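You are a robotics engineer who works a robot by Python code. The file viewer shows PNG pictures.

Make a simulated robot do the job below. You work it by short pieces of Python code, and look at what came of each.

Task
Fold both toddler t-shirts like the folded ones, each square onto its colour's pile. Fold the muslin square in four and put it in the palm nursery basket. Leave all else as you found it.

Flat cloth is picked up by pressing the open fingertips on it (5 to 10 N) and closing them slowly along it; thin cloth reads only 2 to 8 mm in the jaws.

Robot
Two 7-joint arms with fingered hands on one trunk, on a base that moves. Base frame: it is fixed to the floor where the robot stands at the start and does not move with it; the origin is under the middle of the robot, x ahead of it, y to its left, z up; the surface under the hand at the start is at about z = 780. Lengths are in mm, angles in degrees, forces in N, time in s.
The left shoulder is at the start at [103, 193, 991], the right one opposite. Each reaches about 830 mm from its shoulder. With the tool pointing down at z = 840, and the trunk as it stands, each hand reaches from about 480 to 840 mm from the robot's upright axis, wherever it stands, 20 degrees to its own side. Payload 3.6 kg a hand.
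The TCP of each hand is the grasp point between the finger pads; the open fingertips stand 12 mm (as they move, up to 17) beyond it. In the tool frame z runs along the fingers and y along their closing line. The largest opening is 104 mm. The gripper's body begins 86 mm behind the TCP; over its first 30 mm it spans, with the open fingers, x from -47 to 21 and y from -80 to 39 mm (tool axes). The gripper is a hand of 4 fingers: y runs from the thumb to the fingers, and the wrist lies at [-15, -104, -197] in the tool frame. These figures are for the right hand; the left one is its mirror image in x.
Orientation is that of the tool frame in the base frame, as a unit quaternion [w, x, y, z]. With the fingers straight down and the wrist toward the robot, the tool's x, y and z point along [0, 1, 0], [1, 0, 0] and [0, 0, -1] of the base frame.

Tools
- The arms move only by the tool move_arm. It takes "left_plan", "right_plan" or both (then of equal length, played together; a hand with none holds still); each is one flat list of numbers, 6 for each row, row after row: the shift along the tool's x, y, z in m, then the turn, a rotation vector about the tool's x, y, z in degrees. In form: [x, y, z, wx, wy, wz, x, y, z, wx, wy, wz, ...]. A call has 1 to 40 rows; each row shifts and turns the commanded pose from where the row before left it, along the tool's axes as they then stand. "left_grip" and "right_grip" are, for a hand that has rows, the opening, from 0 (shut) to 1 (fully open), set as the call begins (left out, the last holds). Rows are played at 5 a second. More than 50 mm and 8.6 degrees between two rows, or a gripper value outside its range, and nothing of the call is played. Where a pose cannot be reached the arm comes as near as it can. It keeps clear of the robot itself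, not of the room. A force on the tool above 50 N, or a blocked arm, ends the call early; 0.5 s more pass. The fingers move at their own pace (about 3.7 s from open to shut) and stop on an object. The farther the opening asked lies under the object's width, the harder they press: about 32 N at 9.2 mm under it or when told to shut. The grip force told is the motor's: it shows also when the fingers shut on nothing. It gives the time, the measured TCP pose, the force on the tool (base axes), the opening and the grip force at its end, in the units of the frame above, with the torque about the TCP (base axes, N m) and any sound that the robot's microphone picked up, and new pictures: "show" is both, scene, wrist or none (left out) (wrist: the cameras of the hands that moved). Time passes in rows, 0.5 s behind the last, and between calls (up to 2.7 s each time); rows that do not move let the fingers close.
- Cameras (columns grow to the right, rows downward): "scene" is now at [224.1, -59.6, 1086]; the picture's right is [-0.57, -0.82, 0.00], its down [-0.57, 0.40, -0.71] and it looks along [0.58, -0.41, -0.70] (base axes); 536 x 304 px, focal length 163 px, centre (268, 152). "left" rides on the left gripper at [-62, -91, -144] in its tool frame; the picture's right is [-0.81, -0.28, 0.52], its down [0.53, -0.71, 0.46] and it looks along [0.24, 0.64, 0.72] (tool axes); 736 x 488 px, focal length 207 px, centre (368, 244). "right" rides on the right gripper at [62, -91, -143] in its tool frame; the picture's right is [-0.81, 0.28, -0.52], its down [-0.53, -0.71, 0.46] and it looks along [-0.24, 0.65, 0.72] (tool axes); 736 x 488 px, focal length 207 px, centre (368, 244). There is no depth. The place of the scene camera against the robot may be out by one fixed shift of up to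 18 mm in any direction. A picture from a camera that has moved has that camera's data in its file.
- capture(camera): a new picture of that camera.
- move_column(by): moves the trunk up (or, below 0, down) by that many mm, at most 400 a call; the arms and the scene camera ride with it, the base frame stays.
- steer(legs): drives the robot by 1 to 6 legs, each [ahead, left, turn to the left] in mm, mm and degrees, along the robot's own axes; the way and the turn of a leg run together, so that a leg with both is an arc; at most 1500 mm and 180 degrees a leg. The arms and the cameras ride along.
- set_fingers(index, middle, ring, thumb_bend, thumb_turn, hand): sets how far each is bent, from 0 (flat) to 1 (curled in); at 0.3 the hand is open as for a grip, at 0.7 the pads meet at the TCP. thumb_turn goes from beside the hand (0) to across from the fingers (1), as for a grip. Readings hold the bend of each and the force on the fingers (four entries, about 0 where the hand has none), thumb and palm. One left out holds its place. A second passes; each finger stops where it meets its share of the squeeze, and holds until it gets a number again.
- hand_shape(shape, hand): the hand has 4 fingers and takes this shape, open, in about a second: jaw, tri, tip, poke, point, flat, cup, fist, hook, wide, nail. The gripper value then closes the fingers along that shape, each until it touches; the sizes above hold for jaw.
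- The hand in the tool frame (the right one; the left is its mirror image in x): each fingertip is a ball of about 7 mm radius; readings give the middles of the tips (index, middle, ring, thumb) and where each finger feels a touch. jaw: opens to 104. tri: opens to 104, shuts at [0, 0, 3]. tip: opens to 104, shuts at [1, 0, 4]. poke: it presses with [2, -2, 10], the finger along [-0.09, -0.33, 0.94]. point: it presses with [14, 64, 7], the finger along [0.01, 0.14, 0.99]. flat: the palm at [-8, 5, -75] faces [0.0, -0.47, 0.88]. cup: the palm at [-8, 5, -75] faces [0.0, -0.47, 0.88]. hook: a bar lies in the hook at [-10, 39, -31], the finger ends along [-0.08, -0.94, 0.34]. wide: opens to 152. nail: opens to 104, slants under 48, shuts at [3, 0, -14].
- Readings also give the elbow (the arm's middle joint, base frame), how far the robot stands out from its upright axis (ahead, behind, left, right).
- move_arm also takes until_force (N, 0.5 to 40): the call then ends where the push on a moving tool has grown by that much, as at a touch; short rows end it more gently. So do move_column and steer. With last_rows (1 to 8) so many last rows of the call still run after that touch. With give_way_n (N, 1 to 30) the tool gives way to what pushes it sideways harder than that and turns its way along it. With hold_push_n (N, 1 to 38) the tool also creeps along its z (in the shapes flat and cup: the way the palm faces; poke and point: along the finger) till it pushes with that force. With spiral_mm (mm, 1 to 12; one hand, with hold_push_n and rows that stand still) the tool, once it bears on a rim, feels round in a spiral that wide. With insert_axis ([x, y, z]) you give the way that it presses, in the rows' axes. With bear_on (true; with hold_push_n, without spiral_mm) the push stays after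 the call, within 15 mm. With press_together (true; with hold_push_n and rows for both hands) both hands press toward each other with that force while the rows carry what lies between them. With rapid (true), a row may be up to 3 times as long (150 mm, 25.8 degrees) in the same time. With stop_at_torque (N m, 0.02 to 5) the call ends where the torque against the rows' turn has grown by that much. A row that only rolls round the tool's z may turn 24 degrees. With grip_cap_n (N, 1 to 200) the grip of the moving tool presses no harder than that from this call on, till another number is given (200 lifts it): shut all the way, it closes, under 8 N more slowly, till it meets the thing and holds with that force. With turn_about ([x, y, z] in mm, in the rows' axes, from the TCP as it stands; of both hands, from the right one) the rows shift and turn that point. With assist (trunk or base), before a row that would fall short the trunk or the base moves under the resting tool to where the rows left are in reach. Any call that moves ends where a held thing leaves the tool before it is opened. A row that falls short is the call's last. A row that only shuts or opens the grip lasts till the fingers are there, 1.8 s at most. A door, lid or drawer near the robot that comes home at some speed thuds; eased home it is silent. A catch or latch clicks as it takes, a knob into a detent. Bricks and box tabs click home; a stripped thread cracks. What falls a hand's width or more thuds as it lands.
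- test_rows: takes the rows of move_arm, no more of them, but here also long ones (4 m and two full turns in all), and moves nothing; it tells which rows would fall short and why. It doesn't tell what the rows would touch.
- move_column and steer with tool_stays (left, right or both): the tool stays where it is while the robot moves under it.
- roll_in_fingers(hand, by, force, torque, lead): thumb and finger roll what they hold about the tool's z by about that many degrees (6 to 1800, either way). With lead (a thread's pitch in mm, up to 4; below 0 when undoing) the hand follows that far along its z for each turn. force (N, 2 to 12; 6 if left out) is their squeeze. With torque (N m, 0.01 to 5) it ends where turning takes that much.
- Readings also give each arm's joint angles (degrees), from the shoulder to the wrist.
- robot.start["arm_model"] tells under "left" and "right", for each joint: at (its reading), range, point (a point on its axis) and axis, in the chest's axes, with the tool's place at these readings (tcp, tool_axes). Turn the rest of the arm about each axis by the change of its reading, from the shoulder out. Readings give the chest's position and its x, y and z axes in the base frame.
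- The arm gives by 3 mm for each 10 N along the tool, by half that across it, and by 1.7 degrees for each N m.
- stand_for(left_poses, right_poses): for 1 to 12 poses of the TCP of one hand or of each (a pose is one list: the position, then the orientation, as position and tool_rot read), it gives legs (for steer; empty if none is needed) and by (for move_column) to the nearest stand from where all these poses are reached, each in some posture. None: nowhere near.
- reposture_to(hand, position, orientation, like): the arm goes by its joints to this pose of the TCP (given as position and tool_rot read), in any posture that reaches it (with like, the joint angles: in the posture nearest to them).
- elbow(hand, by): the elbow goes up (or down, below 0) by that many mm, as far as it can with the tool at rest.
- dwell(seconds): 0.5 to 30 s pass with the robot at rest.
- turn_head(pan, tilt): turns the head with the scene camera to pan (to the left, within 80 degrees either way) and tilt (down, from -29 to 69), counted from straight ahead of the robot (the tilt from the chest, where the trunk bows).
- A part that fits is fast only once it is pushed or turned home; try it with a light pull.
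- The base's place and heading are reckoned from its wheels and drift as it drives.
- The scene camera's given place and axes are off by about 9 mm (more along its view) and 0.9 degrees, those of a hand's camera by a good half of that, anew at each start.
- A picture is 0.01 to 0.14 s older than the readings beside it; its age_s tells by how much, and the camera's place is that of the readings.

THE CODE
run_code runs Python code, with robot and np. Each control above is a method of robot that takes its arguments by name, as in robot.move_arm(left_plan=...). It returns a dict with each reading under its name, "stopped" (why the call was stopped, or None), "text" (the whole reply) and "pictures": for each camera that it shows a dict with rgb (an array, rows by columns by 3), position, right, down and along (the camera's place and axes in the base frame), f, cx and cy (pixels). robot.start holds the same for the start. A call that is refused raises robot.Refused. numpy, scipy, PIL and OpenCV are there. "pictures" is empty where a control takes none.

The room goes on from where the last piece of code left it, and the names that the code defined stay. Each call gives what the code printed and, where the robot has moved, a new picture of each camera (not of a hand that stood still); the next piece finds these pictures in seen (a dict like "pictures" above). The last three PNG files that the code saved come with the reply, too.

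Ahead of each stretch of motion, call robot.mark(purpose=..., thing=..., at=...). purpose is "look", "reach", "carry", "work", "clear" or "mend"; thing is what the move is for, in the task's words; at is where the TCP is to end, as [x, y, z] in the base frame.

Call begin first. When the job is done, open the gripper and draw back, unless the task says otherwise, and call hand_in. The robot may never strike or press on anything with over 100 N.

Request:
begin()

```text
The code runs in /workdir/runs/start0.
t: 0.0
left_position: [590.4, 28.0, 1017.6]
left_tool_rot: [0.0, 0.706, 0.708, 0.0]
left_contact_force: [0.0, 0.0, 0.0]
left_moment: [0.0, 0.0, 0.0]
left_gripper_width: 103.7
left_finger_force: 0.0
left_shape: jaw
left_bend: [0.3, 0.3, 0.3, 0.3, 0.97]
left_finger forces: [0.0, 0.0, 0.0, 0.0, 0.0, 0.0]
left_fingertips: [[-5.8, 58.6, 2.6], [11.1, 58.9, 4.1], [28.6, 59.6, 0.4], [-0.2, -58.8, 2.4]]
left_joint angles: [149.5, 23.0, -77.1, 89.4, 75.2, -96.2, 64.0]
left_elbow: [379.0, 288.0, 1105.0]
right_position: [427.9, -351.4, 973.6]
right_tool_rot: [0.0, 0.707, 0.707, 0.0]
right_contact_force: [0.0, 0.0, 0.0]
right_moment: [0.0, 0.0, 0.0]
right_gripper_width: 103.7
right_finger_force: 0.0
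right_shape: jaw
right_bend: [0.3, 0.3, 0.3, 0.3, 0.97]
right_finger forces: [0.0, 0.0, 0.1, 0.0, 0.0, 0.1]
right_fingertips: [[6.5, 58.1, 3.1], [-10.7, 59.1, 4.3], [-28.6, 59.4, 0.1], [-0.4, -59.0, 1.5]]
right_joint angles: [67.1, 122.7, -10.3, 124.2, 109.4, -57.2, 27.9]
right_elbow: [49.0, -458.0, 1149.0]
trunk travel left (down, up): [-219.0, 317.0]
robot x, y, heading: [0.3, 1.5, -0.0]
stands out: [670.0, 300.0, 360.0, 530.0]
chest position: [87.6, -0.0, 1003.8]
chest axes: [[0.7838, 0.0, -0.621], [0.0, 1.0, 0.0], [0.621, 0.0, 0.7838]]
head pan, tilt: [-35.1, 44.5]
at 0 s; pictures: scene, right, left
```

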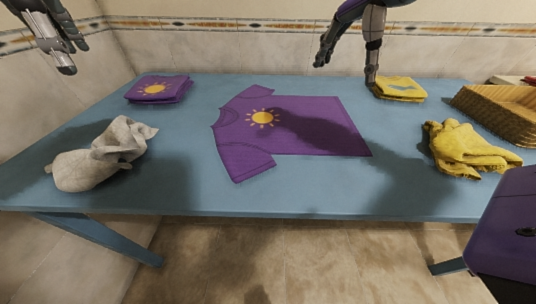

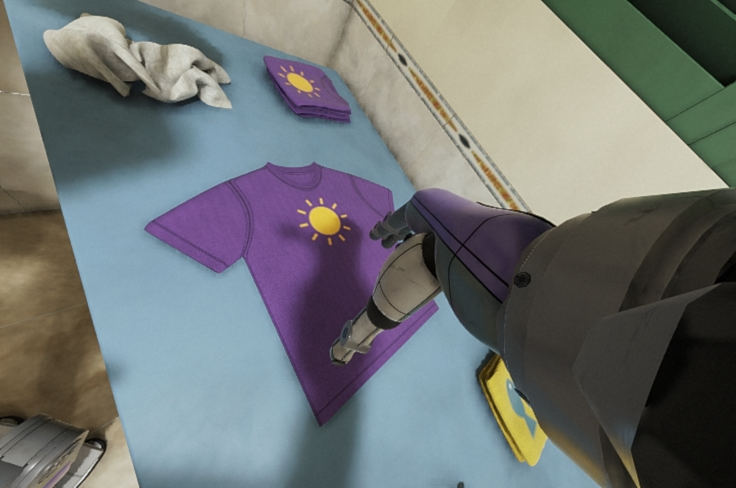

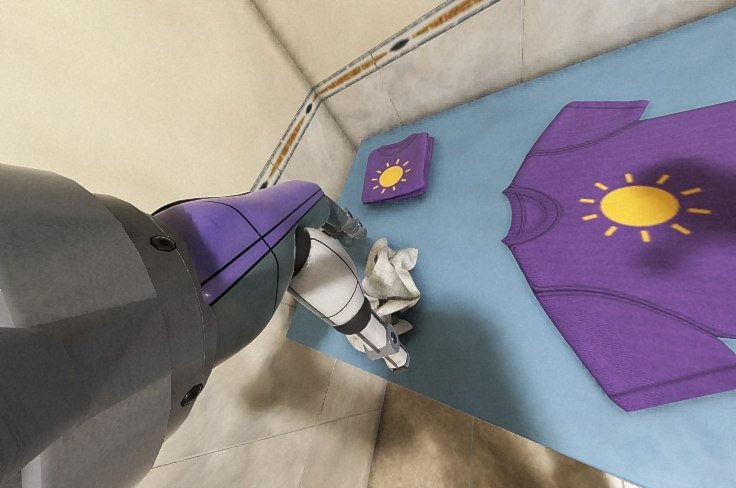

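```python
import numpy as np, cv2
from PIL import Image
print(robot.start.keys())
for k,v in robot.start['pictures'].items():
    print(k,{a:(np.round(b,3).tolist() if a!='rgb' and not isinstance(b,str) else None) for a,b in v.items()})
print(robot.start['arm_model'])
def proj(c,P):
    P=np.asarray(P,float); d=P-np.array(c['position'])
    z=d@np.array(c['along']); 
    return np.stack([c['cx']+c['f']*(d@np.array(c['right']))/z, c['cy']+c['f']*(d@np.array(c['down']))/z],-1), z
def ray(c,u,v):
    r=np.array(c['along'])+np.array(c['right'])*(u-c['cx'])/c['f']+np.array(c['down'])*(v-c['cy'])/c['f']
    return r/np.linalg.norm(r)
def hit(c,u,v,z=780):
    r=ray(c,u,v);p=np.array(c['position'],float)
    return p+r*(z-p[2])/r[2]
def save(img,name,s=1):
    im=Image.fromarray(np.asarray(img).astype(np.uint8))
    if s!=1: im=im.resize((int(im.width*s),int(im.height*s)),Image.LANCZOS)
    im.save(name)
def top(c,x0,x1,y0,y1,z=780,s=1.0,grid=100,name=None):
    # up = +x, left=+y
    H=int((x1-x0)*s);W=int((y1-y0)*s)
    X,Y=np.meshgrid(x1-np.arange(H)/s,y1-np.arange(W)/s,indexing='ij')
    P=np.stack([X,Y,np.full_like(X,z)],-1)
    uv,d=proj(c,P)
    uv[d<=0]=-10
    im=cv2.remap(np.asarray(c['rgb']).astype(np.uint8),uv[...,0].astype(np.float32),uv[...,1].astype(np.float32),cv2.INTER_CUBIC)
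    if grid:
        o=im.copy()
        for x in range(int(np.ceil(x0/grid)*grid),int(x1)+1,grid):
            r=int((x1-x)*s);cv2.line(o,(0,r),(W,r),(255,255,255),1)
        for y in range(int(np.ceil(y0/grid)*grid),int(y1)+1,grid):
            r=int((y1-y)*s);cv2.line(o,(r,0),(r,H),(255,255,255),1)
        im=cv2.addWeighted(o,0.3,im,0.7,0)
        for x in range(int(np.ceil(x0/grid)*grid),int(x1)+1,grid):
            cv2.putText(im,str(x),(2,int((x1-x)*s)-2),0,0.4,(255,0,0),1)
        for y in range(int(np.ceil(y0/grid)*grid),int(y1)+1,grid):
            cv2.putText(im,str(y),(int((y1-y)*s)+2,12),0,0.4,(255,0,0),1)
    if name: save(im,name)
    return im
S=robot.start['pictures']
save(S['scene']['rgb'],'a.png',3)
top(S['scene'],-300,1100,-1200,400,s=0.8,name='b.png')
top(S['right'],-300,1100,-1200,400,s=0.8,name='c.png')
```

```text
dict_keys(['stopped', 'text', 't', 'left_position', 'left_tool_rot', 'left_contact_force', 'left_moment', 'left_gripper_width', 'left_finger_force', 'left_shape', 'left_bend', 'left_finger forces', 'left_fingertips', 'left_joint angles', 'left_elbow', 'right_position', 'right_tool_rot', 'right_contact_force', 'right_moment', 'right_gripper_width', 'right_finger_force', 'right_shape', 'right_bend', 'right_finger forces', 'right_fingertips', 'right_joint angles', 'right_elbow', 'trunk travel left (down, up)', 'robot x, y, heading', 'stands out', 'chest position', 'chest axes', 'head pan, tilt', 'pictures', 'arm_model'])
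scene {'position': [224.1, -59.6, 1086.0], 'right': [-0.574, -0.818, 0.0], 'down': [-0.574, 0.402, -0.714], 'along': [0.584, -0.41, -0.701], 'f': 163.0, 'cx': 268.0, 'cy': 152.0, 'age_s': 0.101, 'rgb': None}
right {'position': [335.7, -288.2, 1116.4], 'right': [0.275, -0.81, 0.518], 'down': [-0.713, -0.533, -0.456], 'along': [0.646, -0.244, -0.724], 'f': 207.1, 'cx': 368.0, 'cy': 244.0, 'age_s': 0.082, 'rgb': None}
left {'position': [499.6, -34.1, 1162.1], 'right': [-0.274, -0.811, -0.517], 'down': [-0.714, 0.532, -0.456], 'along': [0.645, 0.244, -0.725], 'f': 207.1, 'cx': 368.0, 'cy': 244.0, 'age_s': 0.08, 'rgb': None}
{'left': {'at': [149.49, 23.0, -77.1, 89.39, 75.24, -96.22, 63.97], 'range': [[-66.0, 170.0], [-23.0, 147.0], [-147.0, 147.0], [2.0, 144.0], [-164.0, 164.0], [-115.0, 115.0], [-172.0, 172.0]], 'point': [[20.0, 124.6, 0.0], [20.0, 192.6, 0.0], [63.7, 229.2, 74.2], [165.8, 288.4, 260.3], [180.0, 217.7, 324.7], [181.2, 42.8, 412.9], [234.4, 42.9, 399.0]], 'axis': [[0.0, -1.0, 0.0], [-0.8615, 0.0, 0.5077], [-0.4673, -0.3908, -0.793], [0.8841, -0.2055, -0.4197], [-0.006, 0.893, -0.4499], [-0.2266, -0.4394, -0.8692], [-0.9676, -0.0006, 0.2526]], 'slides': [False, False, False, False, False, False, False], 'tcp': [385.5, 28.0, 323.1], 'tool_axes': [[-0.0008, 1.0, -0.0005], [0.784, 0.0009, 0.6207], [0.6207, 0.0001, -0.784]]}, 'right': {'at': [67.12, 122.74, -10.29, 124.21, 109.42, -57.2, 27.85], 'range': [[-66.0, 170.0], [-23.0, 147.0], [-147.0, 147.0], [2.0, 144.0], [-164.0, 164.0], [-115.0, 115.0], [-172.0, 172.0]], 'point': [[20.0, -124.6, 0.0], [20.0, -192.6, 0.0], [-26.6, -271.3, 19.7], [-120.3, -457.9, 90.3], [-58.2, -443.5, 163.0], [81.0, -366.5, 277.2], [134.3, -366.5, 263.4]], 'axis': [[0.0, -1.0, 0.0], [-0.3888, 0.0, -0.9213], [-0.4983, -0.8411, 0.2103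], [-0.693, 0.5321, 0.4864], [0.711, 0.3931, 0.5831], [0.1181, -0.8842, 0.452], [0.9678, 0.0007, -0.2515]], 'slides': [False, False, False, False, False, False, False], 'tcp': [285.4, -351.4, 187.6], 'tool_axes': [[-0.0006, 1.0, 0.0001], [0.7833, 0.0004, 0.6216], [0.6216, 0.0005, -0.7833]]}}
at 0 s; pictures: a.png, b.png, c.png
```

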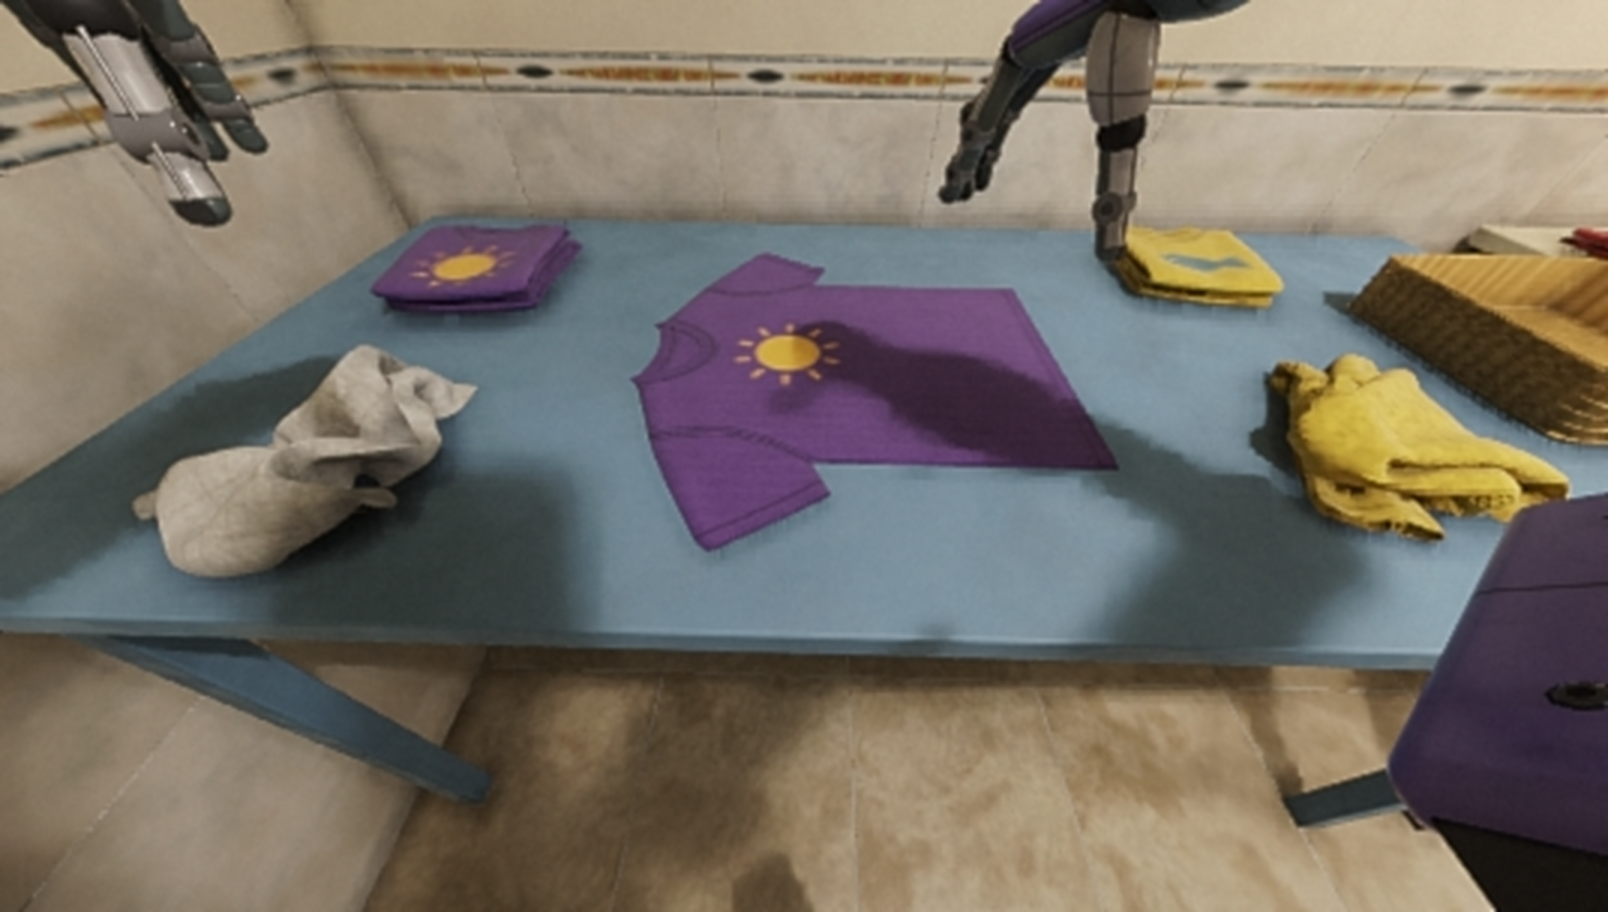

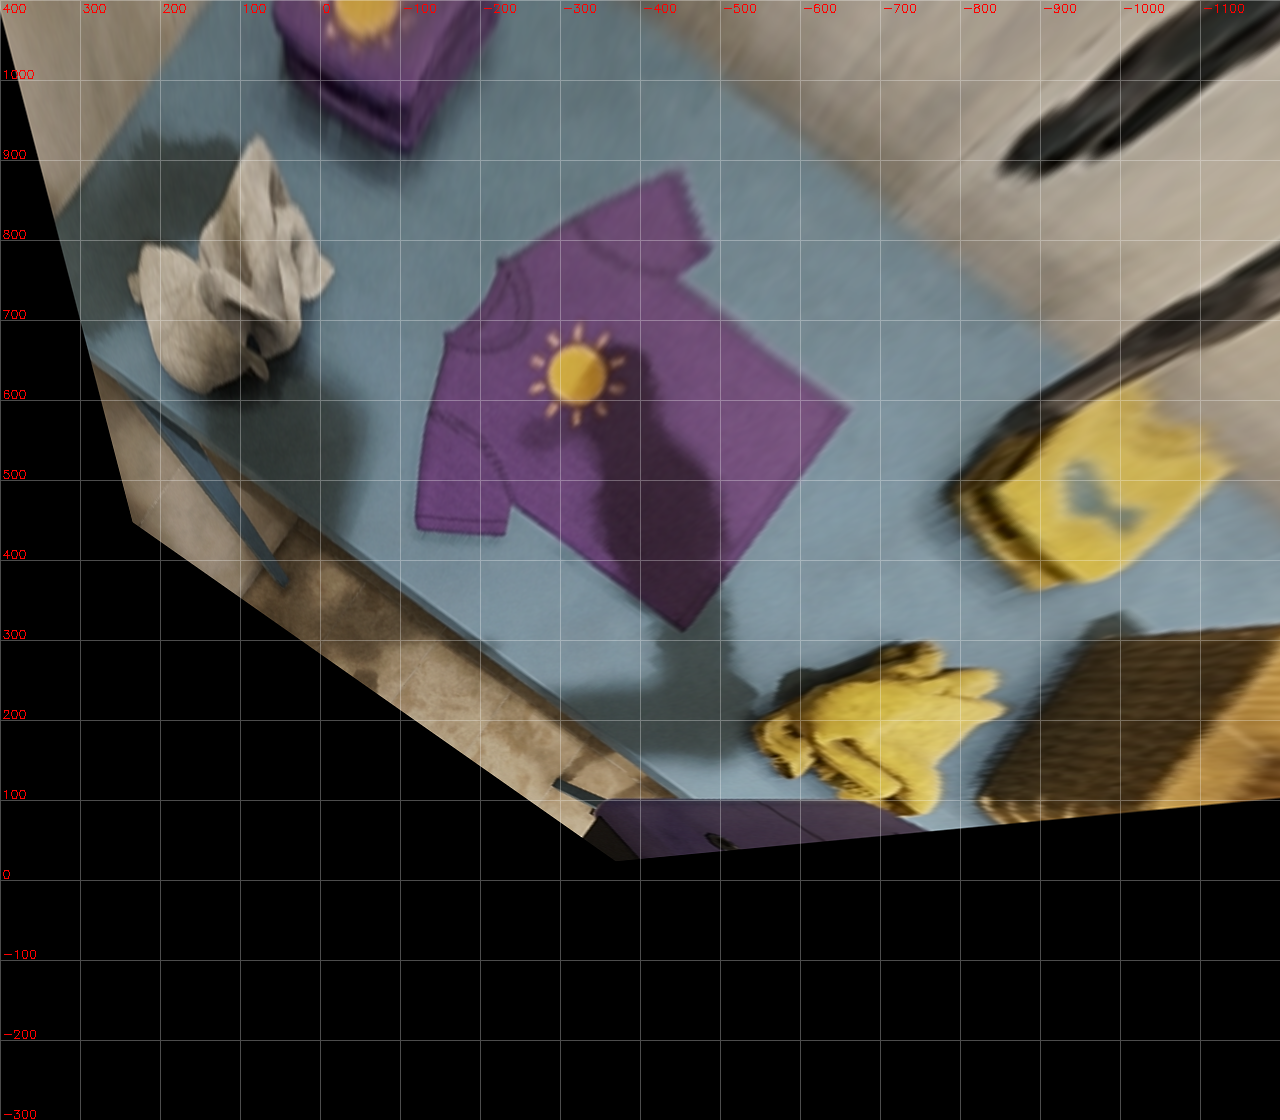

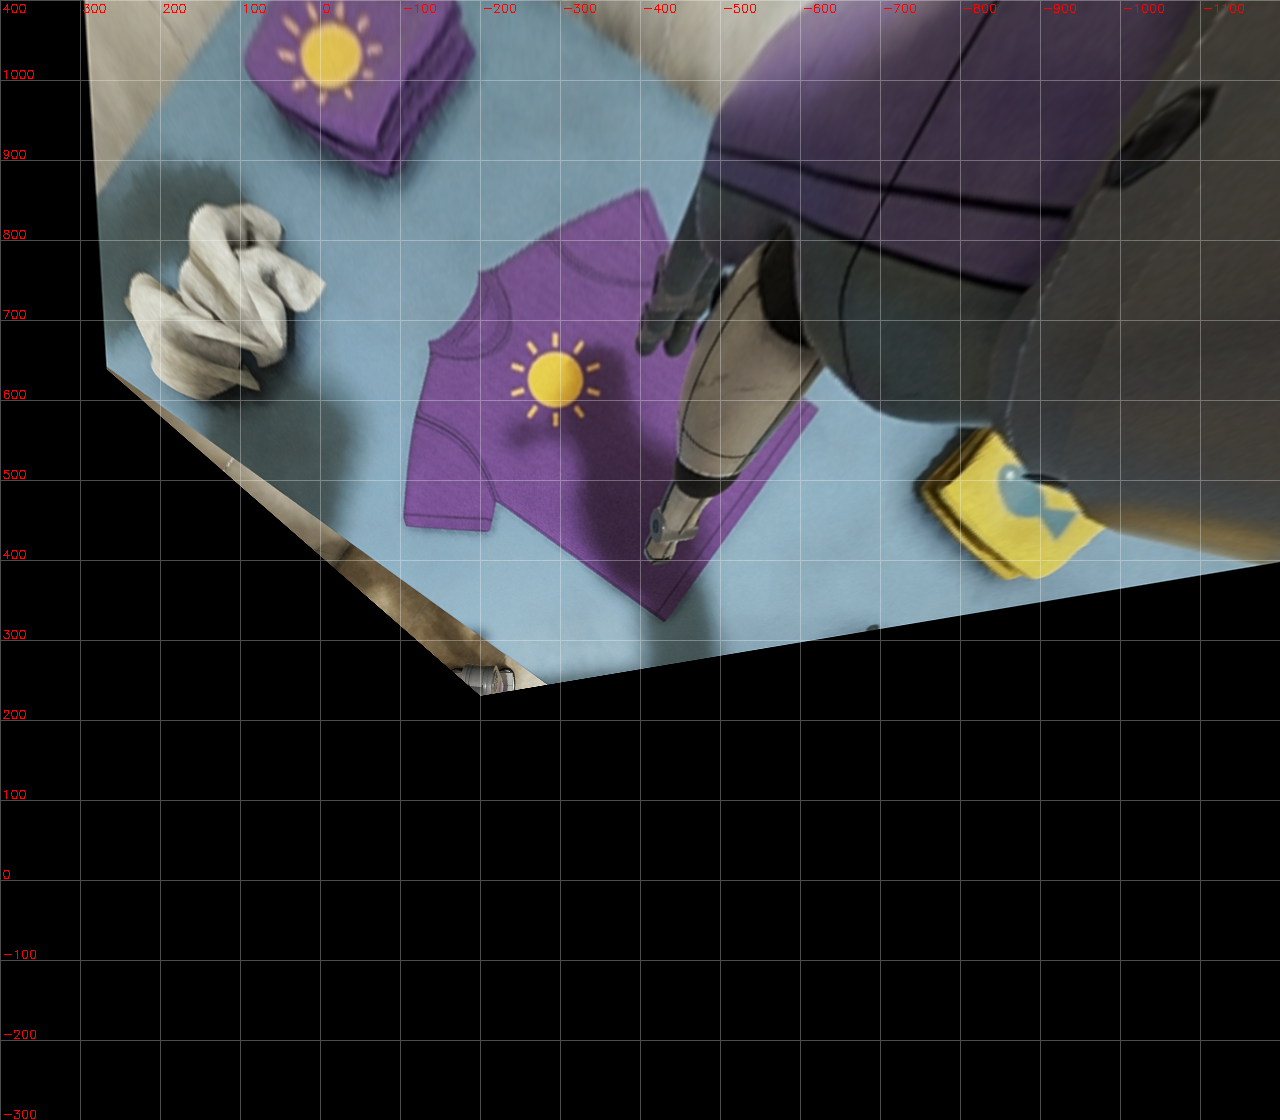

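```python
def crop(c,u0,u1,v0,v1,s,name=None):
    im=cv2.resize(np.asarray(c['rgb'])[v0:v1,u0:u1].astype(np.uint8),None,fx=s,fy=s,interpolation=cv2.INTER_CUBIC)
    if name: save(im,name)
    return im
def avg(cam,n=6):
    cs=[robot.capture(camera=cam) for i in range(n)]
    c=cs[0]['pictures'][cam] if 'pictures' in cs[0] else cs[0]
    c=dict(c)
    c['rgb']=np.mean([ (x['pictures'][cam] if 'pictures' in x else x)['rgb'].astype(float) for x in cs],0).round().astype(np.uint8)
    return c
r=robot.capture(camera='left'); print(r.keys())
L0=avg('left');R0=avg('right');C0=avg('scene')
crop(L0,345,455,115,220,9,'a.png')
crop(R0,250,365,45,135,9,'b.png')
crop(R0,465,565,340,475,8,'c.png')
```

```text
dict_keys(['stopped', 'text', 'taken', 'pictures'])
at 0 s; pictures: a.png, b.png, c.png
```

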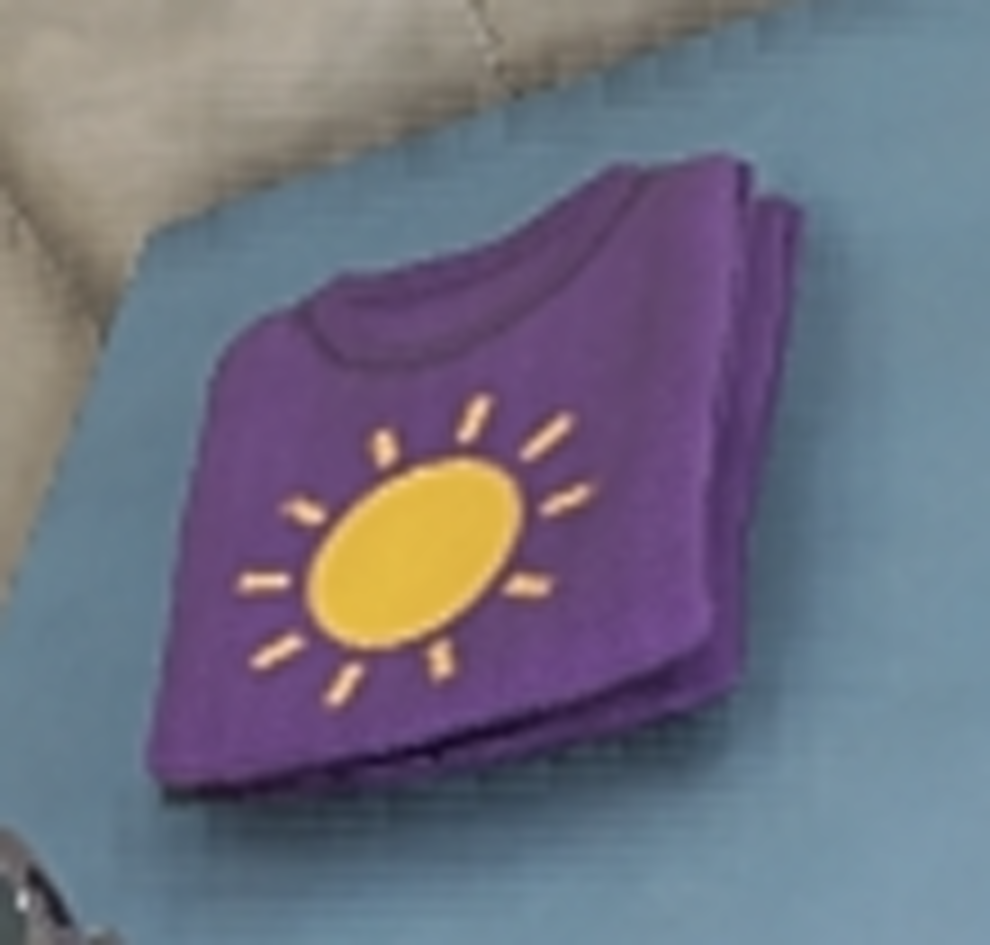

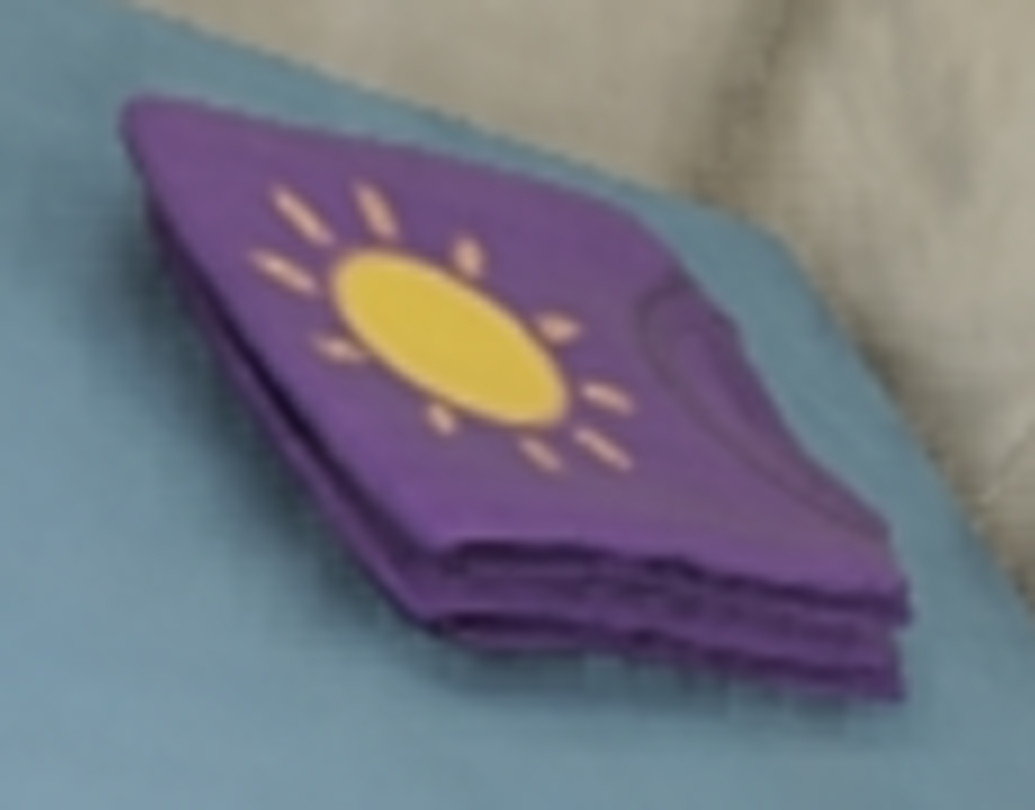

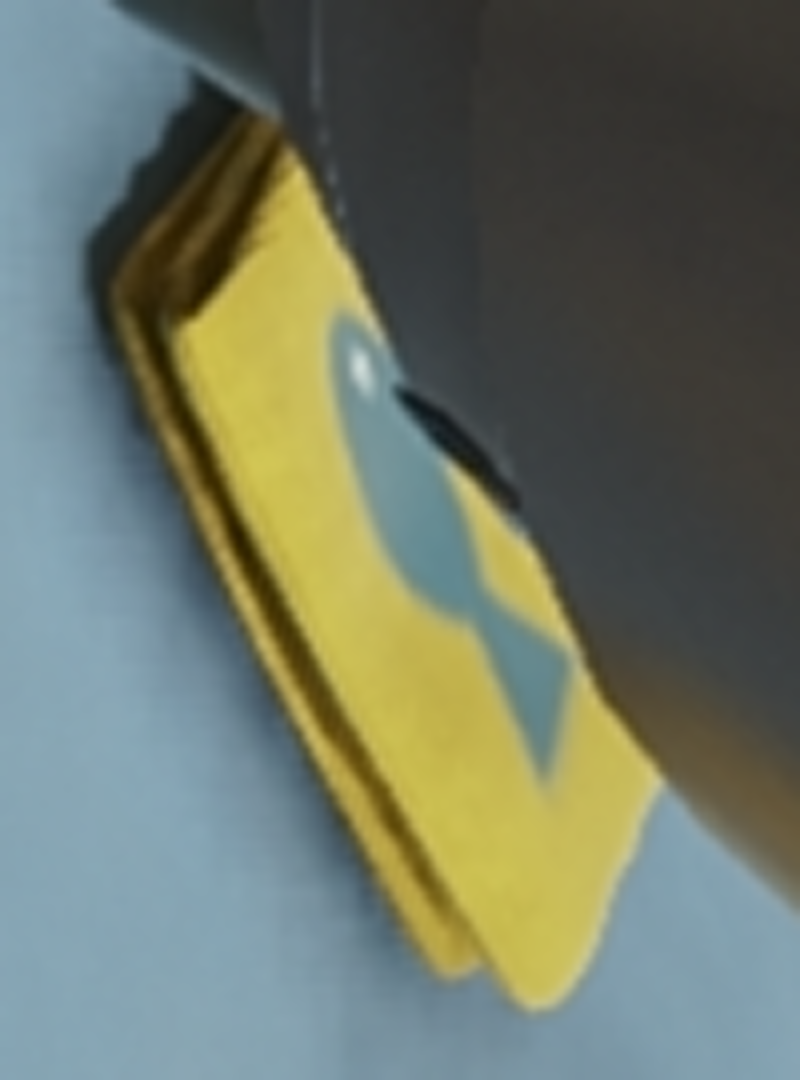

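```python
import time
TH=np.radians(-35.7)
Rt=np.array([[np.cos(TH),-np.sin(TH),0],[np.sin(TH),np.cos(TH),0],[0,0,1]])
def T2B(p): return np.asarray(p,float)@Rt.T
def B2T(p): return np.asarray(p,float)@Rt
def camT(c):
    d=dict(c)
    for k in ['position','right','down','along']: d[k]=B2T(c[k])
    return d
L0t,R0t,C0t=camT(L0),camT(R0),camT(C0)
top(L0t,300,1150,-300,800,s=1.2,name='a.png')
top(R0t,300,1150,-600,800,s=1.0,name='b.png')
top(C0t,300,1150,-900,800,s=0.85,name='c.png')
```

```text
at 0 s; pictures: a.png, b.png, c.png
```

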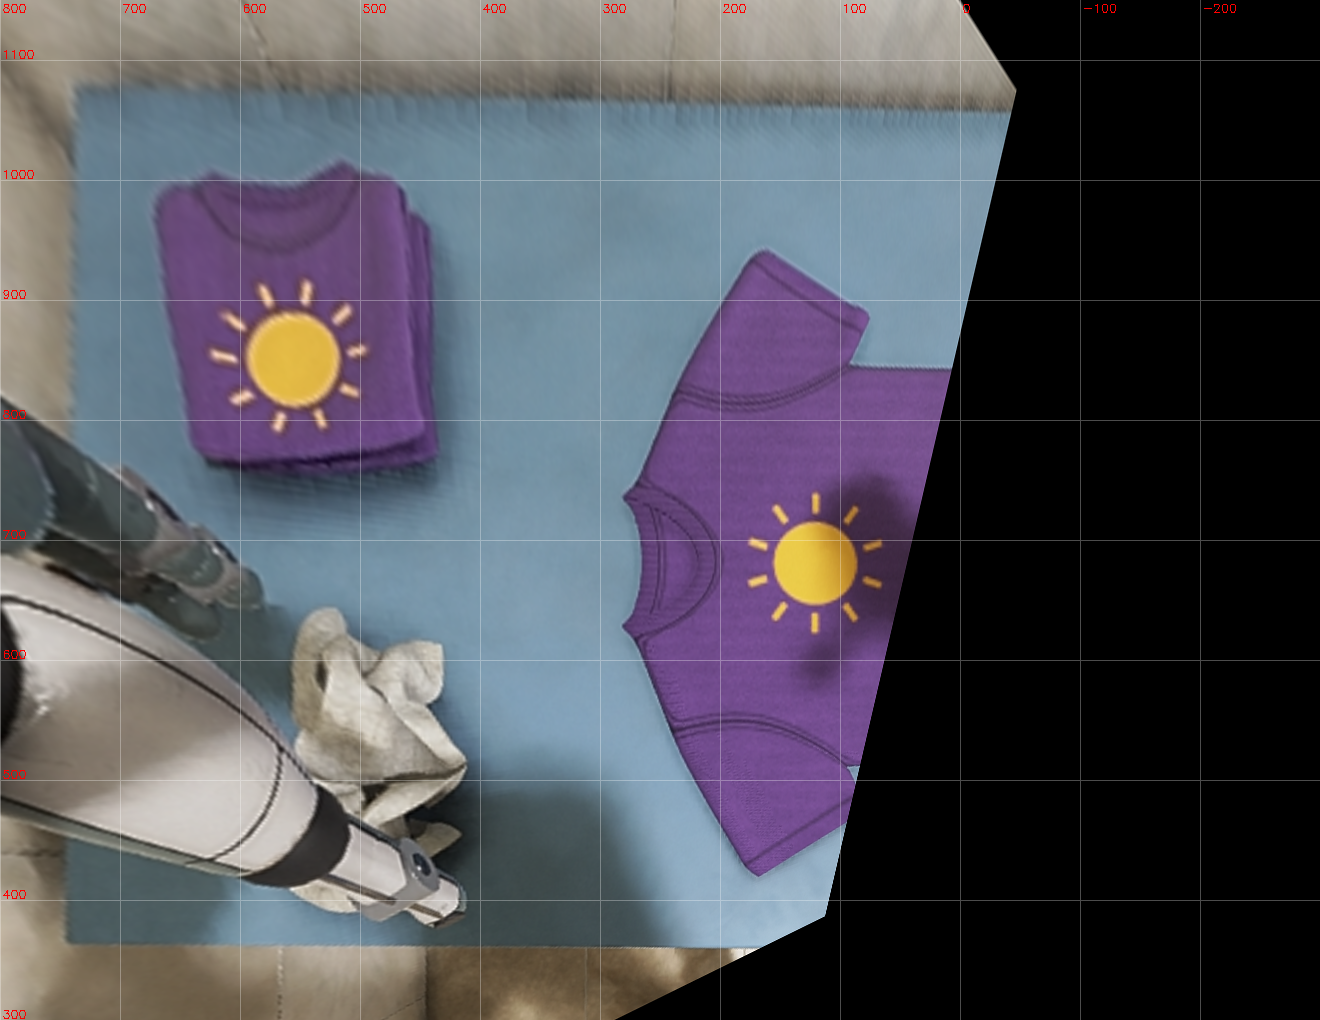

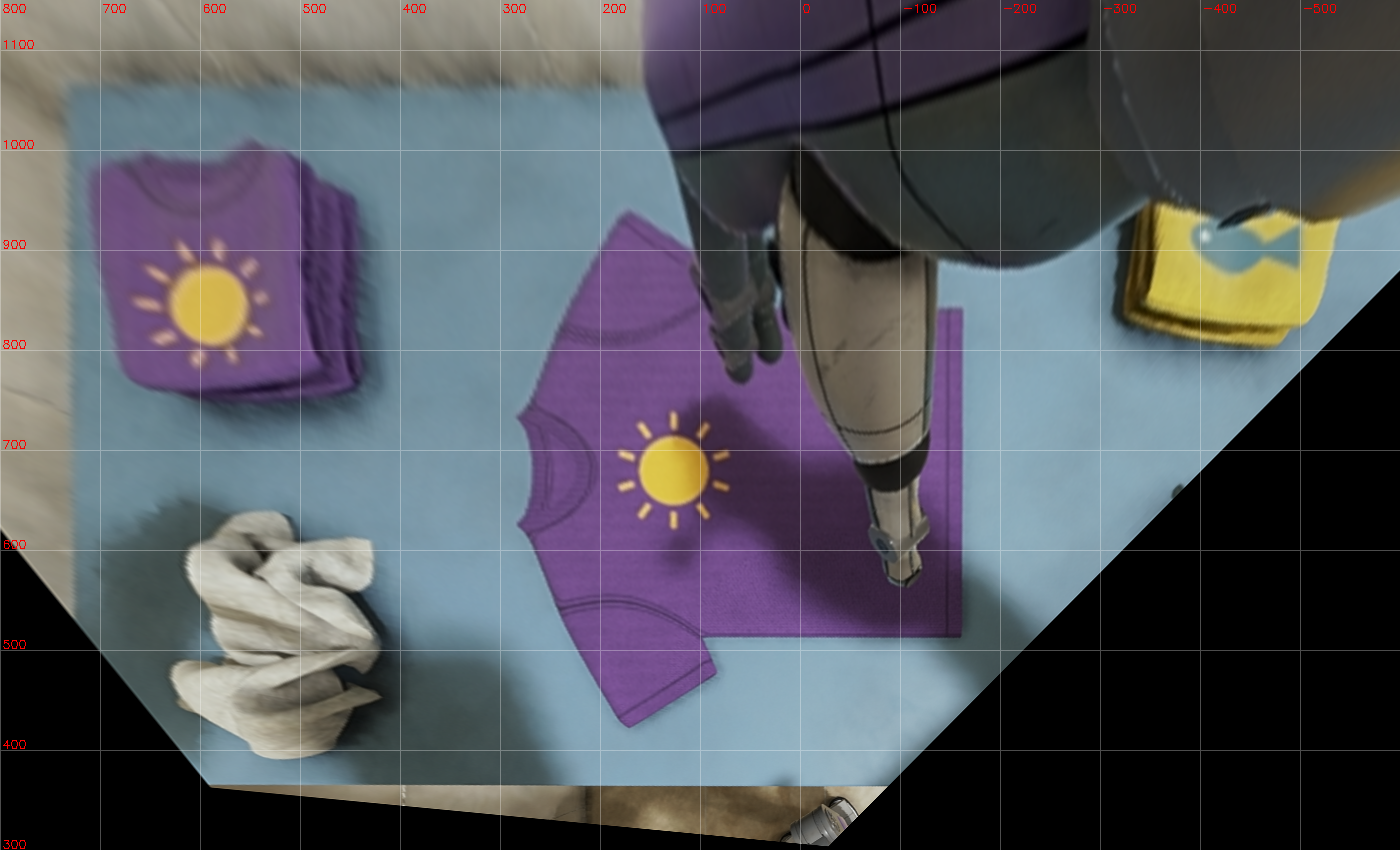

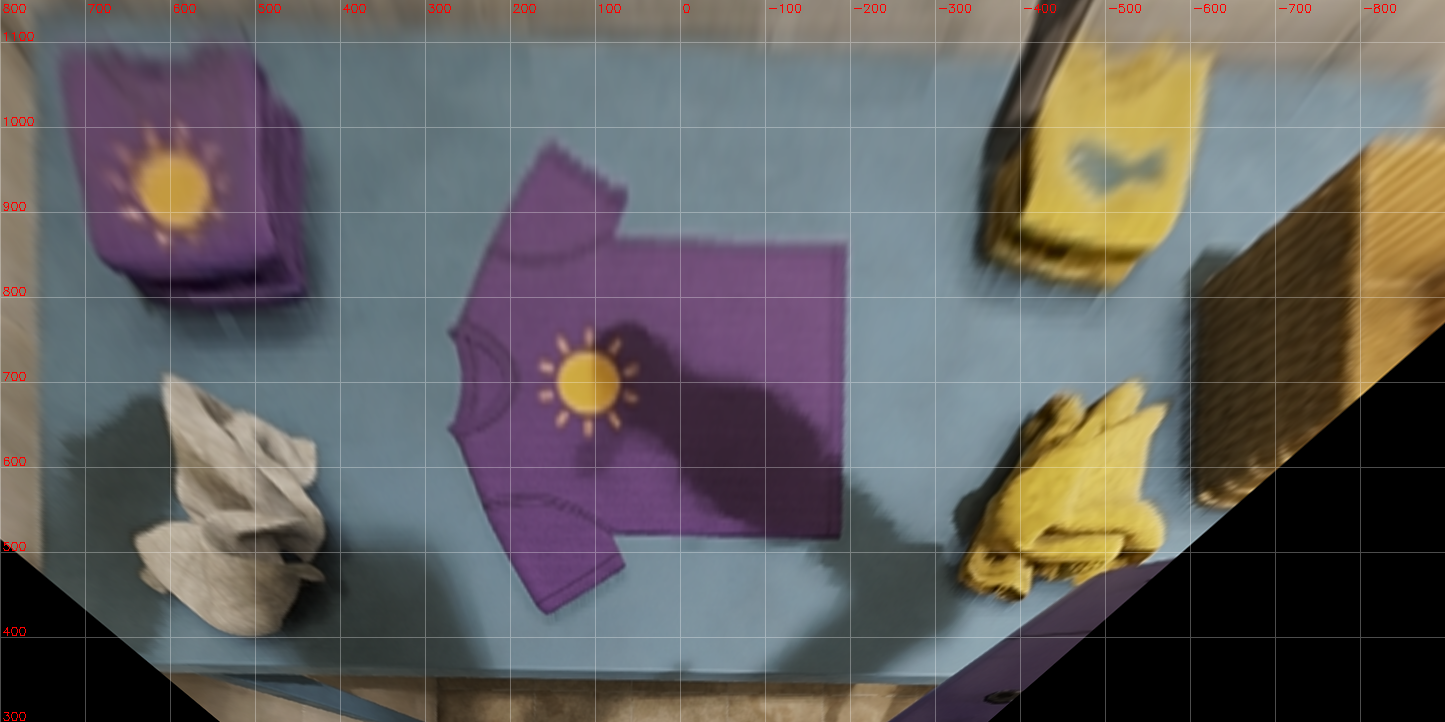

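```python
from scipy.spatial.transform import Rotation as Rot, Slerp
from scipy.optimize import least_squares
def tri(obs):
    A=np.zeros((3,3));b=np.zeros(3)
    for c,r in obs:
        p=np.array(c['position'],float);M=np.eye(3)-np.outer(r,r);A+=M;b+=M@p
    P=np.linalg.solve(A,b)
    res=[np.linalg.norm(np.cross(P-np.array(c['position']),r)) for c,r in obs]
    return P.round(1),np.round(res,1)
def rt(c,x,y,z=780):
    r=np.array([x,y,z])-np.array(c['position']);return (c,r/np.linalg.norm(r))
print('pile sun',tri([rt(L0t,852,556),rt(R0t,845,592)]))
print('shirt sun',tri([rt(L0t,681,121),rt(R0t,680,127)]))
print('collar',tri([rt(L0t,628,281),rt(R0t,626,283)]))
print('sleeve',tri([rt(L0t,420,168),rt(R0t,423,172)]))
AM=robot.start['arm_model']
def fk(hand,q):
    m=AM[hand];R=np.eye(3);t=np.zeros(3);pts=[]
    for i in range(7):
        p=np.array(m['point'][i]);a=np.array(m['axis'][i]);a=a/np.linalg.norm(a)
        pts.append(R@p+t)
        Ri=Rot.from_rotvec(a*np.radians(q[i]-m['at'][i])).as_matrix()
        t=R@(p-Ri@p)+t;R=R@Ri
    return R@np.array(m['tcp'])+t,R@np.array(m['tool_axes']).T,np.array(pts)
st=robot.start
Rc=np.array(st['chest axes']).T;pc=np.array(st['chest position'])
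for h in ['left','right']:
    p,R,pts=fk(h,AM[h]['at']);print(pc+Rc@p,(Rc@R).round(2));print((pc+pts@Rc.T).round())
    print(fk(h,[0,0,0,0,0,0,0])[2].round())
def Rdown(yaw,pitch=0,roll=0):
    # yaw about z (0: fingers ahead, wrist toward robot); pitch about tool x ; roll about tool y
    R0=np.array([[0,1,0],[1,0,0],[0,0,-1.]]).T
    return Rot.from_euler('z',yaw,degrees=True).as_matrix()@R0@Rot.from_euler('YX',[roll,pitch],degrees=True).as_matrix()
def quat(R):
    x,y,z,w=Rot.from_matrix(R).as_quat();return [float(w),float(x),float(y),float(z)]
def q2R(q): return Rot.from_quat([q[1],q[2],q[3],q[0]]).as_matrix()
def pose(pT,yawT,pitch=0,roll=0): return T2B(pT).tolist()+quat(Rt@Rdown(yawT,pitch,roll))
r=robot.stand_for(left_poses=[pose([586,240,790],0),pose([430,240,1150],0),pose([780,240,790],0)],right_poses=[pose([586,-150,790],0),pose([430,-150,1150],0),pose([780,-150,790],0)])
print(r)
```

```text
pile sun (array([804.6, 525.3, 817.9]), array([3.4, 3.4]))
shirt sun (array([675.7, 123.7, 786.9]), array([0.5, 0.5]))
collar (array([625.6, 280.9, 782.6]), array([0.9, 0.9]))
sleeve (array([421.6, 169.2, 784.4]), array([1.6, 1.6]))
[ 590.4       28.      1017.65028] [[-0.  1. -0.]
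 [ 1.  0.  0.]
 [ 0. -0. -1.]]
[[ 103.  125.  991.]
 [ 103.  193.  991.]
 [ 184.  229. 1022.]
 [ 379.  288. 1105.]
 [ 430.  218. 1147.]
 [ 486.   43. 1215.]
 [ 519.   43. 1171.]]
[[  20.  125.    0.]
 [  20.  193.    0.]
 [  20.  193.  -94.]
 [  49.  193. -312.]
 [  20.  193. -404.]
 [  20.  193. -600.]
 [  20.  193. -655.]]
[ 427.79612 -351.4      973.60748] [[-0.  1.  0.]
 [ 1.  0.  0.]
 [ 0.  0. -1.]]
[[ 103. -125.  991.]
 [ 103. -193.  991.]
 [  79. -271. 1036.]
 [  49. -458. 1149.]
 [ 143. -444. 1168.]
 [ 323. -366. 1171.]
 [ 356. -366. 1127.]]
[[  20. -125.    0.]
 [  20. -193.    0.]
 [  20. -193.  -94.]
 [  49. -193. -312.]
 [  20. -193. -404.]
 [  20. -193. -600.]
 [  20. -193. -655.]]
{'stopped': None, 'text': 'legs: [[150.0, 0.0, 0.0], [0.0, 0.0, -30.0]]\nby: 0.0', 'legs': [[150.0, 0.0, 0.0], [0.0, 0.0, -30.0]], 'by': 0.0, 'pictures': {}}
at 0 s; pictures: scene
```

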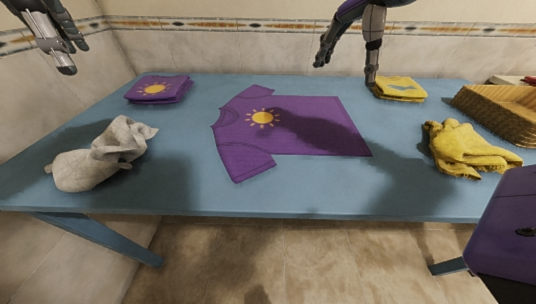

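```python
def ik(hand,p,R,pc=pc,Rc=Rc,seeds=None,n=6,margin=3):
    m=AM[hand];lo=np.array(m['range'])[:,0]+margin;hi=np.array(m['range'])[:,1]-margin
    pl=Rc.T@(np.array(p,float)-pc);Rl=Rc.T@R
    def f(q):
        a,b,_=fk(hand,q);return np.r_[a-pl,200*Rot.from_matrix(Rl.T@b).as_rotvec()]
    rng=np.random.default_rng(0);best=None
    sd=list(seeds or [])+[np.array([90,70,-40,90,90,-70,30.]),np.array(m['at'])]+[rng.uniform(lo,hi) for i in range(n)]
    for s in sd[:max(n,1)]:
        r=least_squares(f,np.clip(s,lo+.1,hi-.1),bounds=(lo,hi),max_nfev=40,x_scale=30)
        e=np.linalg.norm(r.fun)
        if best is None or e<best[0]: best=(e,r.x)
        if e<1: break
    return best
t=time.time()
for yaw,z in [(0,790),(45,790),(90,790),(0,1200)]:
    print('right yaw',yaw,'z',z)
    for x in [850,800,700,600,500,400,300]:
        print(x,' '.join('%4d'%ik('right',[x,y,z],Rdown(yaw),n=2)[0] for y in [200,100,0,-100,-200,-350]))
print(time.time()-t)
```

```text
right yaw 0 z 790
850  107   71   46   32   28   44
800   75   37   11    0    0    9
700   21    0    0    0    0    0
600    8    0    0    0    0    0
500    3    0    0    0    0   14
400    0    0    0   34   43    0
300   13    0   37   91  109   40
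right yaw 45 z 790
850  109   80   63   56   59   83
800   74   45   27   22   25   50
700   10    0    0    0    0    0
600    0    0    0    0    0    0
500    0    0    0    0    0   15
400    0    0    0   15    3   27
300    0    6   58   82   62    0
right yaw 90 z 790
850  147  124  110  106  111  135
800  113   90   76   72   78  103
700   49   24   10    5   38   41
600    0    0    1    0    0    0
500    0    0    0    0    0    0
400    0    0    1    4   10    8
300    1    0   17   29   11    5
right yaw 0 z 1200
850  168  139  119  108  105  118
800  141  112   91   79   77   90
700   94   62   39   26   23   38
600   56   18    0    0    0    0
500   33   14   13   13    1   16
400   47   44   43   11    4    2
300   75   72   52    0    3    4
18.51718831062317
at 0 s; pictures: none, as the robot has not moved
```

```python
ST=dict(robot.start)
def upd(r):
    global ST
    for k,v in r.items():
        if k not in('pictures','text'): ST[k]=v
    return r
def base():
    x,y,h=ST['robot x, y, heading'];p=B2T([x,y,0]);return np.array([p[0],p[1],h-np.degrees(TH)])
def cur(h):
    return B2T(ST[h+'_position']),Rt.T@q2R(ST[h+'_tool_rot'])
def angs(R):
    R0=np.array([[0,1,0],[1,0,0],[0,0,-1.]]).T
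    e=Rot.from_matrix(R@R0.T).as_euler('ZXY',degrees=True)
    return np.array([e[0],e[2],e[1]])
def rep(r=None):
    if r is not None:
        upd(r)
        if r.get('stopped'): print('STOPPED:',r['stopped'])
        for k in r:
            if 'sound' in k or 'short' in k or 'note' in k: print(k,r[k])
    for h in['left','right']:
        p,R=cur(h)
        print(h[0],p.round(1),'ang',angs(R).round(),'F',B2T(ST[h+'_contact_force']).round(1),'w',ST[h+'_gripper_width'],'gf',ST[h+'_finger_force'],'ff',ST[h+'_finger forces'])
    print('t',ST['t'],'base',base().round(1),'chest',B2T(ST['chest position']).round())
def mark(p,thing,atT): robot.mark(purpose=p,thing=thing,at=[float(a) for a in T2B(atT)])
mark('reach','purple t-shirt',[588,-143,900])
r=robot.move_column(by=130);print(r['text']);upd(r)
```

```text
t: 2.2
left_position: [590.8, 28.5, 1146.2]
left_tool_rot: [0.001, 0.707, 0.707, -0.002]
left_contact_force: [0.1, -0.2, -0.2]
left_moment: [0.02, 0.0, 0.0]
left_gripper_width: 103.7
left_finger_force: 0.1
left_shape: jaw
left_bend: [0.3, 0.3, 0.3, 0.3, 0.97]
left_finger forces: [0.0, 0.1, 0.0, 0.0, 0.0, 0.0]
left_fingertips: [[-5.8, 58.6, 2.6], [11.1, 58.9, 4.1], [28.6, 59.6, 0.4], [-0.2, -58.8, 2.4]]
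left_joint angles: [125.4, 12.7, -49.7, 82.5, 50.7, -112.0, 50.1]
left_elbow: [387.0, 239.0, 1155.0]
right_position: [428.6, -351.2, 1102.4]
right_tool_rot: [0.001, 0.707, 0.708, 0.001]
right_contact_force: [-0.2, 0.1, 0.0]
right_moment: [-0.02, -0.02, -0.01]
right_gripper_width: 103.7
right_finger_force: 0.0
right_shape: jaw
right_bend: [0.3, 0.3, 0.3, 0.3, 0.97]
right_finger forces: [0.0, 0.1, 0.0, 0.0, 0.1, 0.0]
right_fingertips: [[6.5, 58.1, 3.1], [-10.7, 59.1, 4.3], [-28.6, 59.4, 0.1], [-0.4, -59.0, 1.5]]
right_joint angles: [51.7, 110.1, 4.7, 119.9, 100.8, -69.2, 31.7]
right_elbow: [69.0, -485.0, 1229.1]
trunk travel left (down, up): [-349.0, 187.0]
robot x, y, heading: [0.4, 1.5, -0.0]
stands out: [670.0, 270.0, 320.0, 560.0]
chest position: [62.4, 0.0, 1126.3]
chest axes: [[0.8505, 0.0, -0.5259], [0.0, 1.0, 0.0], [0.5259, 0.0, 0.8505]]
head pan, tilt: [-35.1, 44.5]
at 2 s; pictures: scene, right, left
```

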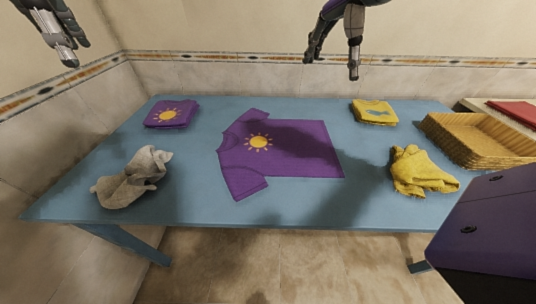

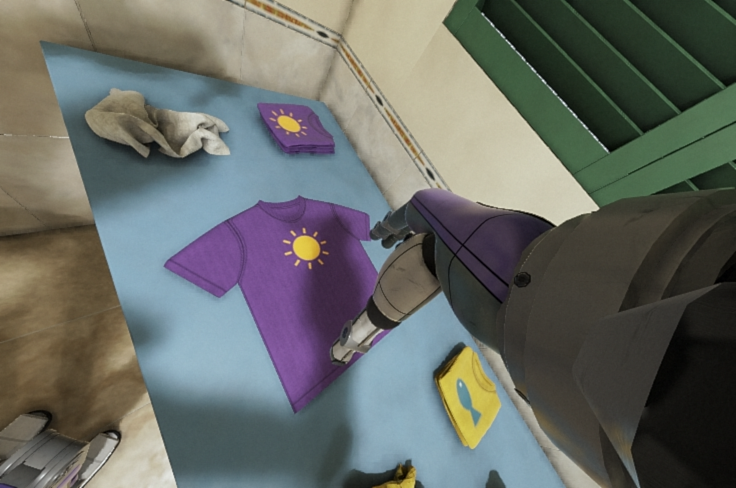

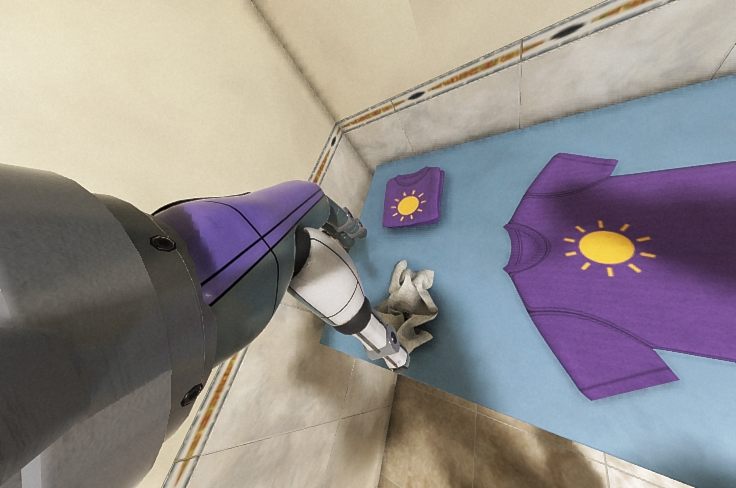

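```python
P1={k:camT(v) for k,v in seen.items()}
def drive(u,v,h=0,**kw):
    b=base();d=np.array([u-b[0],v-b[1]]);dh=h-b[2]
    a=np.radians(b[2]+dh/2);k=1 if abs(dh)<1e-3 else np.radians(dh/2)/np.sin(np.radians(dh/2))
    leg=[k*(d[0]*np.cos(a)+d[1]*np.sin(a)),k*(-d[0]*np.sin(a)+d[1]*np.cos(a)),dh]
    r=robot.steer(legs=[[float(x) for x in leg]],**kw);rep(r);return r
r=drive(50,45,0)
Cright=camT(r['pictures']['scene'])
save(Cright['rgb'],'a.png',2)
r=robot.turn_head(pan=0,tilt=50);rep(r)
```

```text
l [ 641.    80.1 1147.6] ang [ 1.  0. -0.] F [0.2 0.1 0.1] w 103.7 gf 0.1 ff [0.0, 0.1, 0.0, 0.0, 0.0, 0.0]
r [ 483.4 -301.2 1103.5] ang [ 1. -0. -0.] F [ 0.2 -0.1  0.2] w 103.7 gf 0.0 ff [0.0, 0.1, 0.0, 0.1, 0.0, 0.0]
t 4.4 base [53.8 40.   0.7] chest [ 113.   45. 1126.]
l [ 641.    79.9 1147.7] ang [ 1.  0. -0.] F [0. 0. 0.] w 103.7 gf 0.1 ff [0.1, 0.0, 0.0, 0.0, 0.0, 0.1]
r [ 483.3 -301.4 1103.6] ang [ 1. -0. -0.] F [0.4 0.  0. ] w 103.7 gf 0.0 ff [0.1, 0.0, 0.0, 0.0, 0.0, 0.1]
t 5.8 base [54.  40.   0.6] chest [ 113.   45. 1126.]
at 6 s; pictures: scene, right, left, a.png
```

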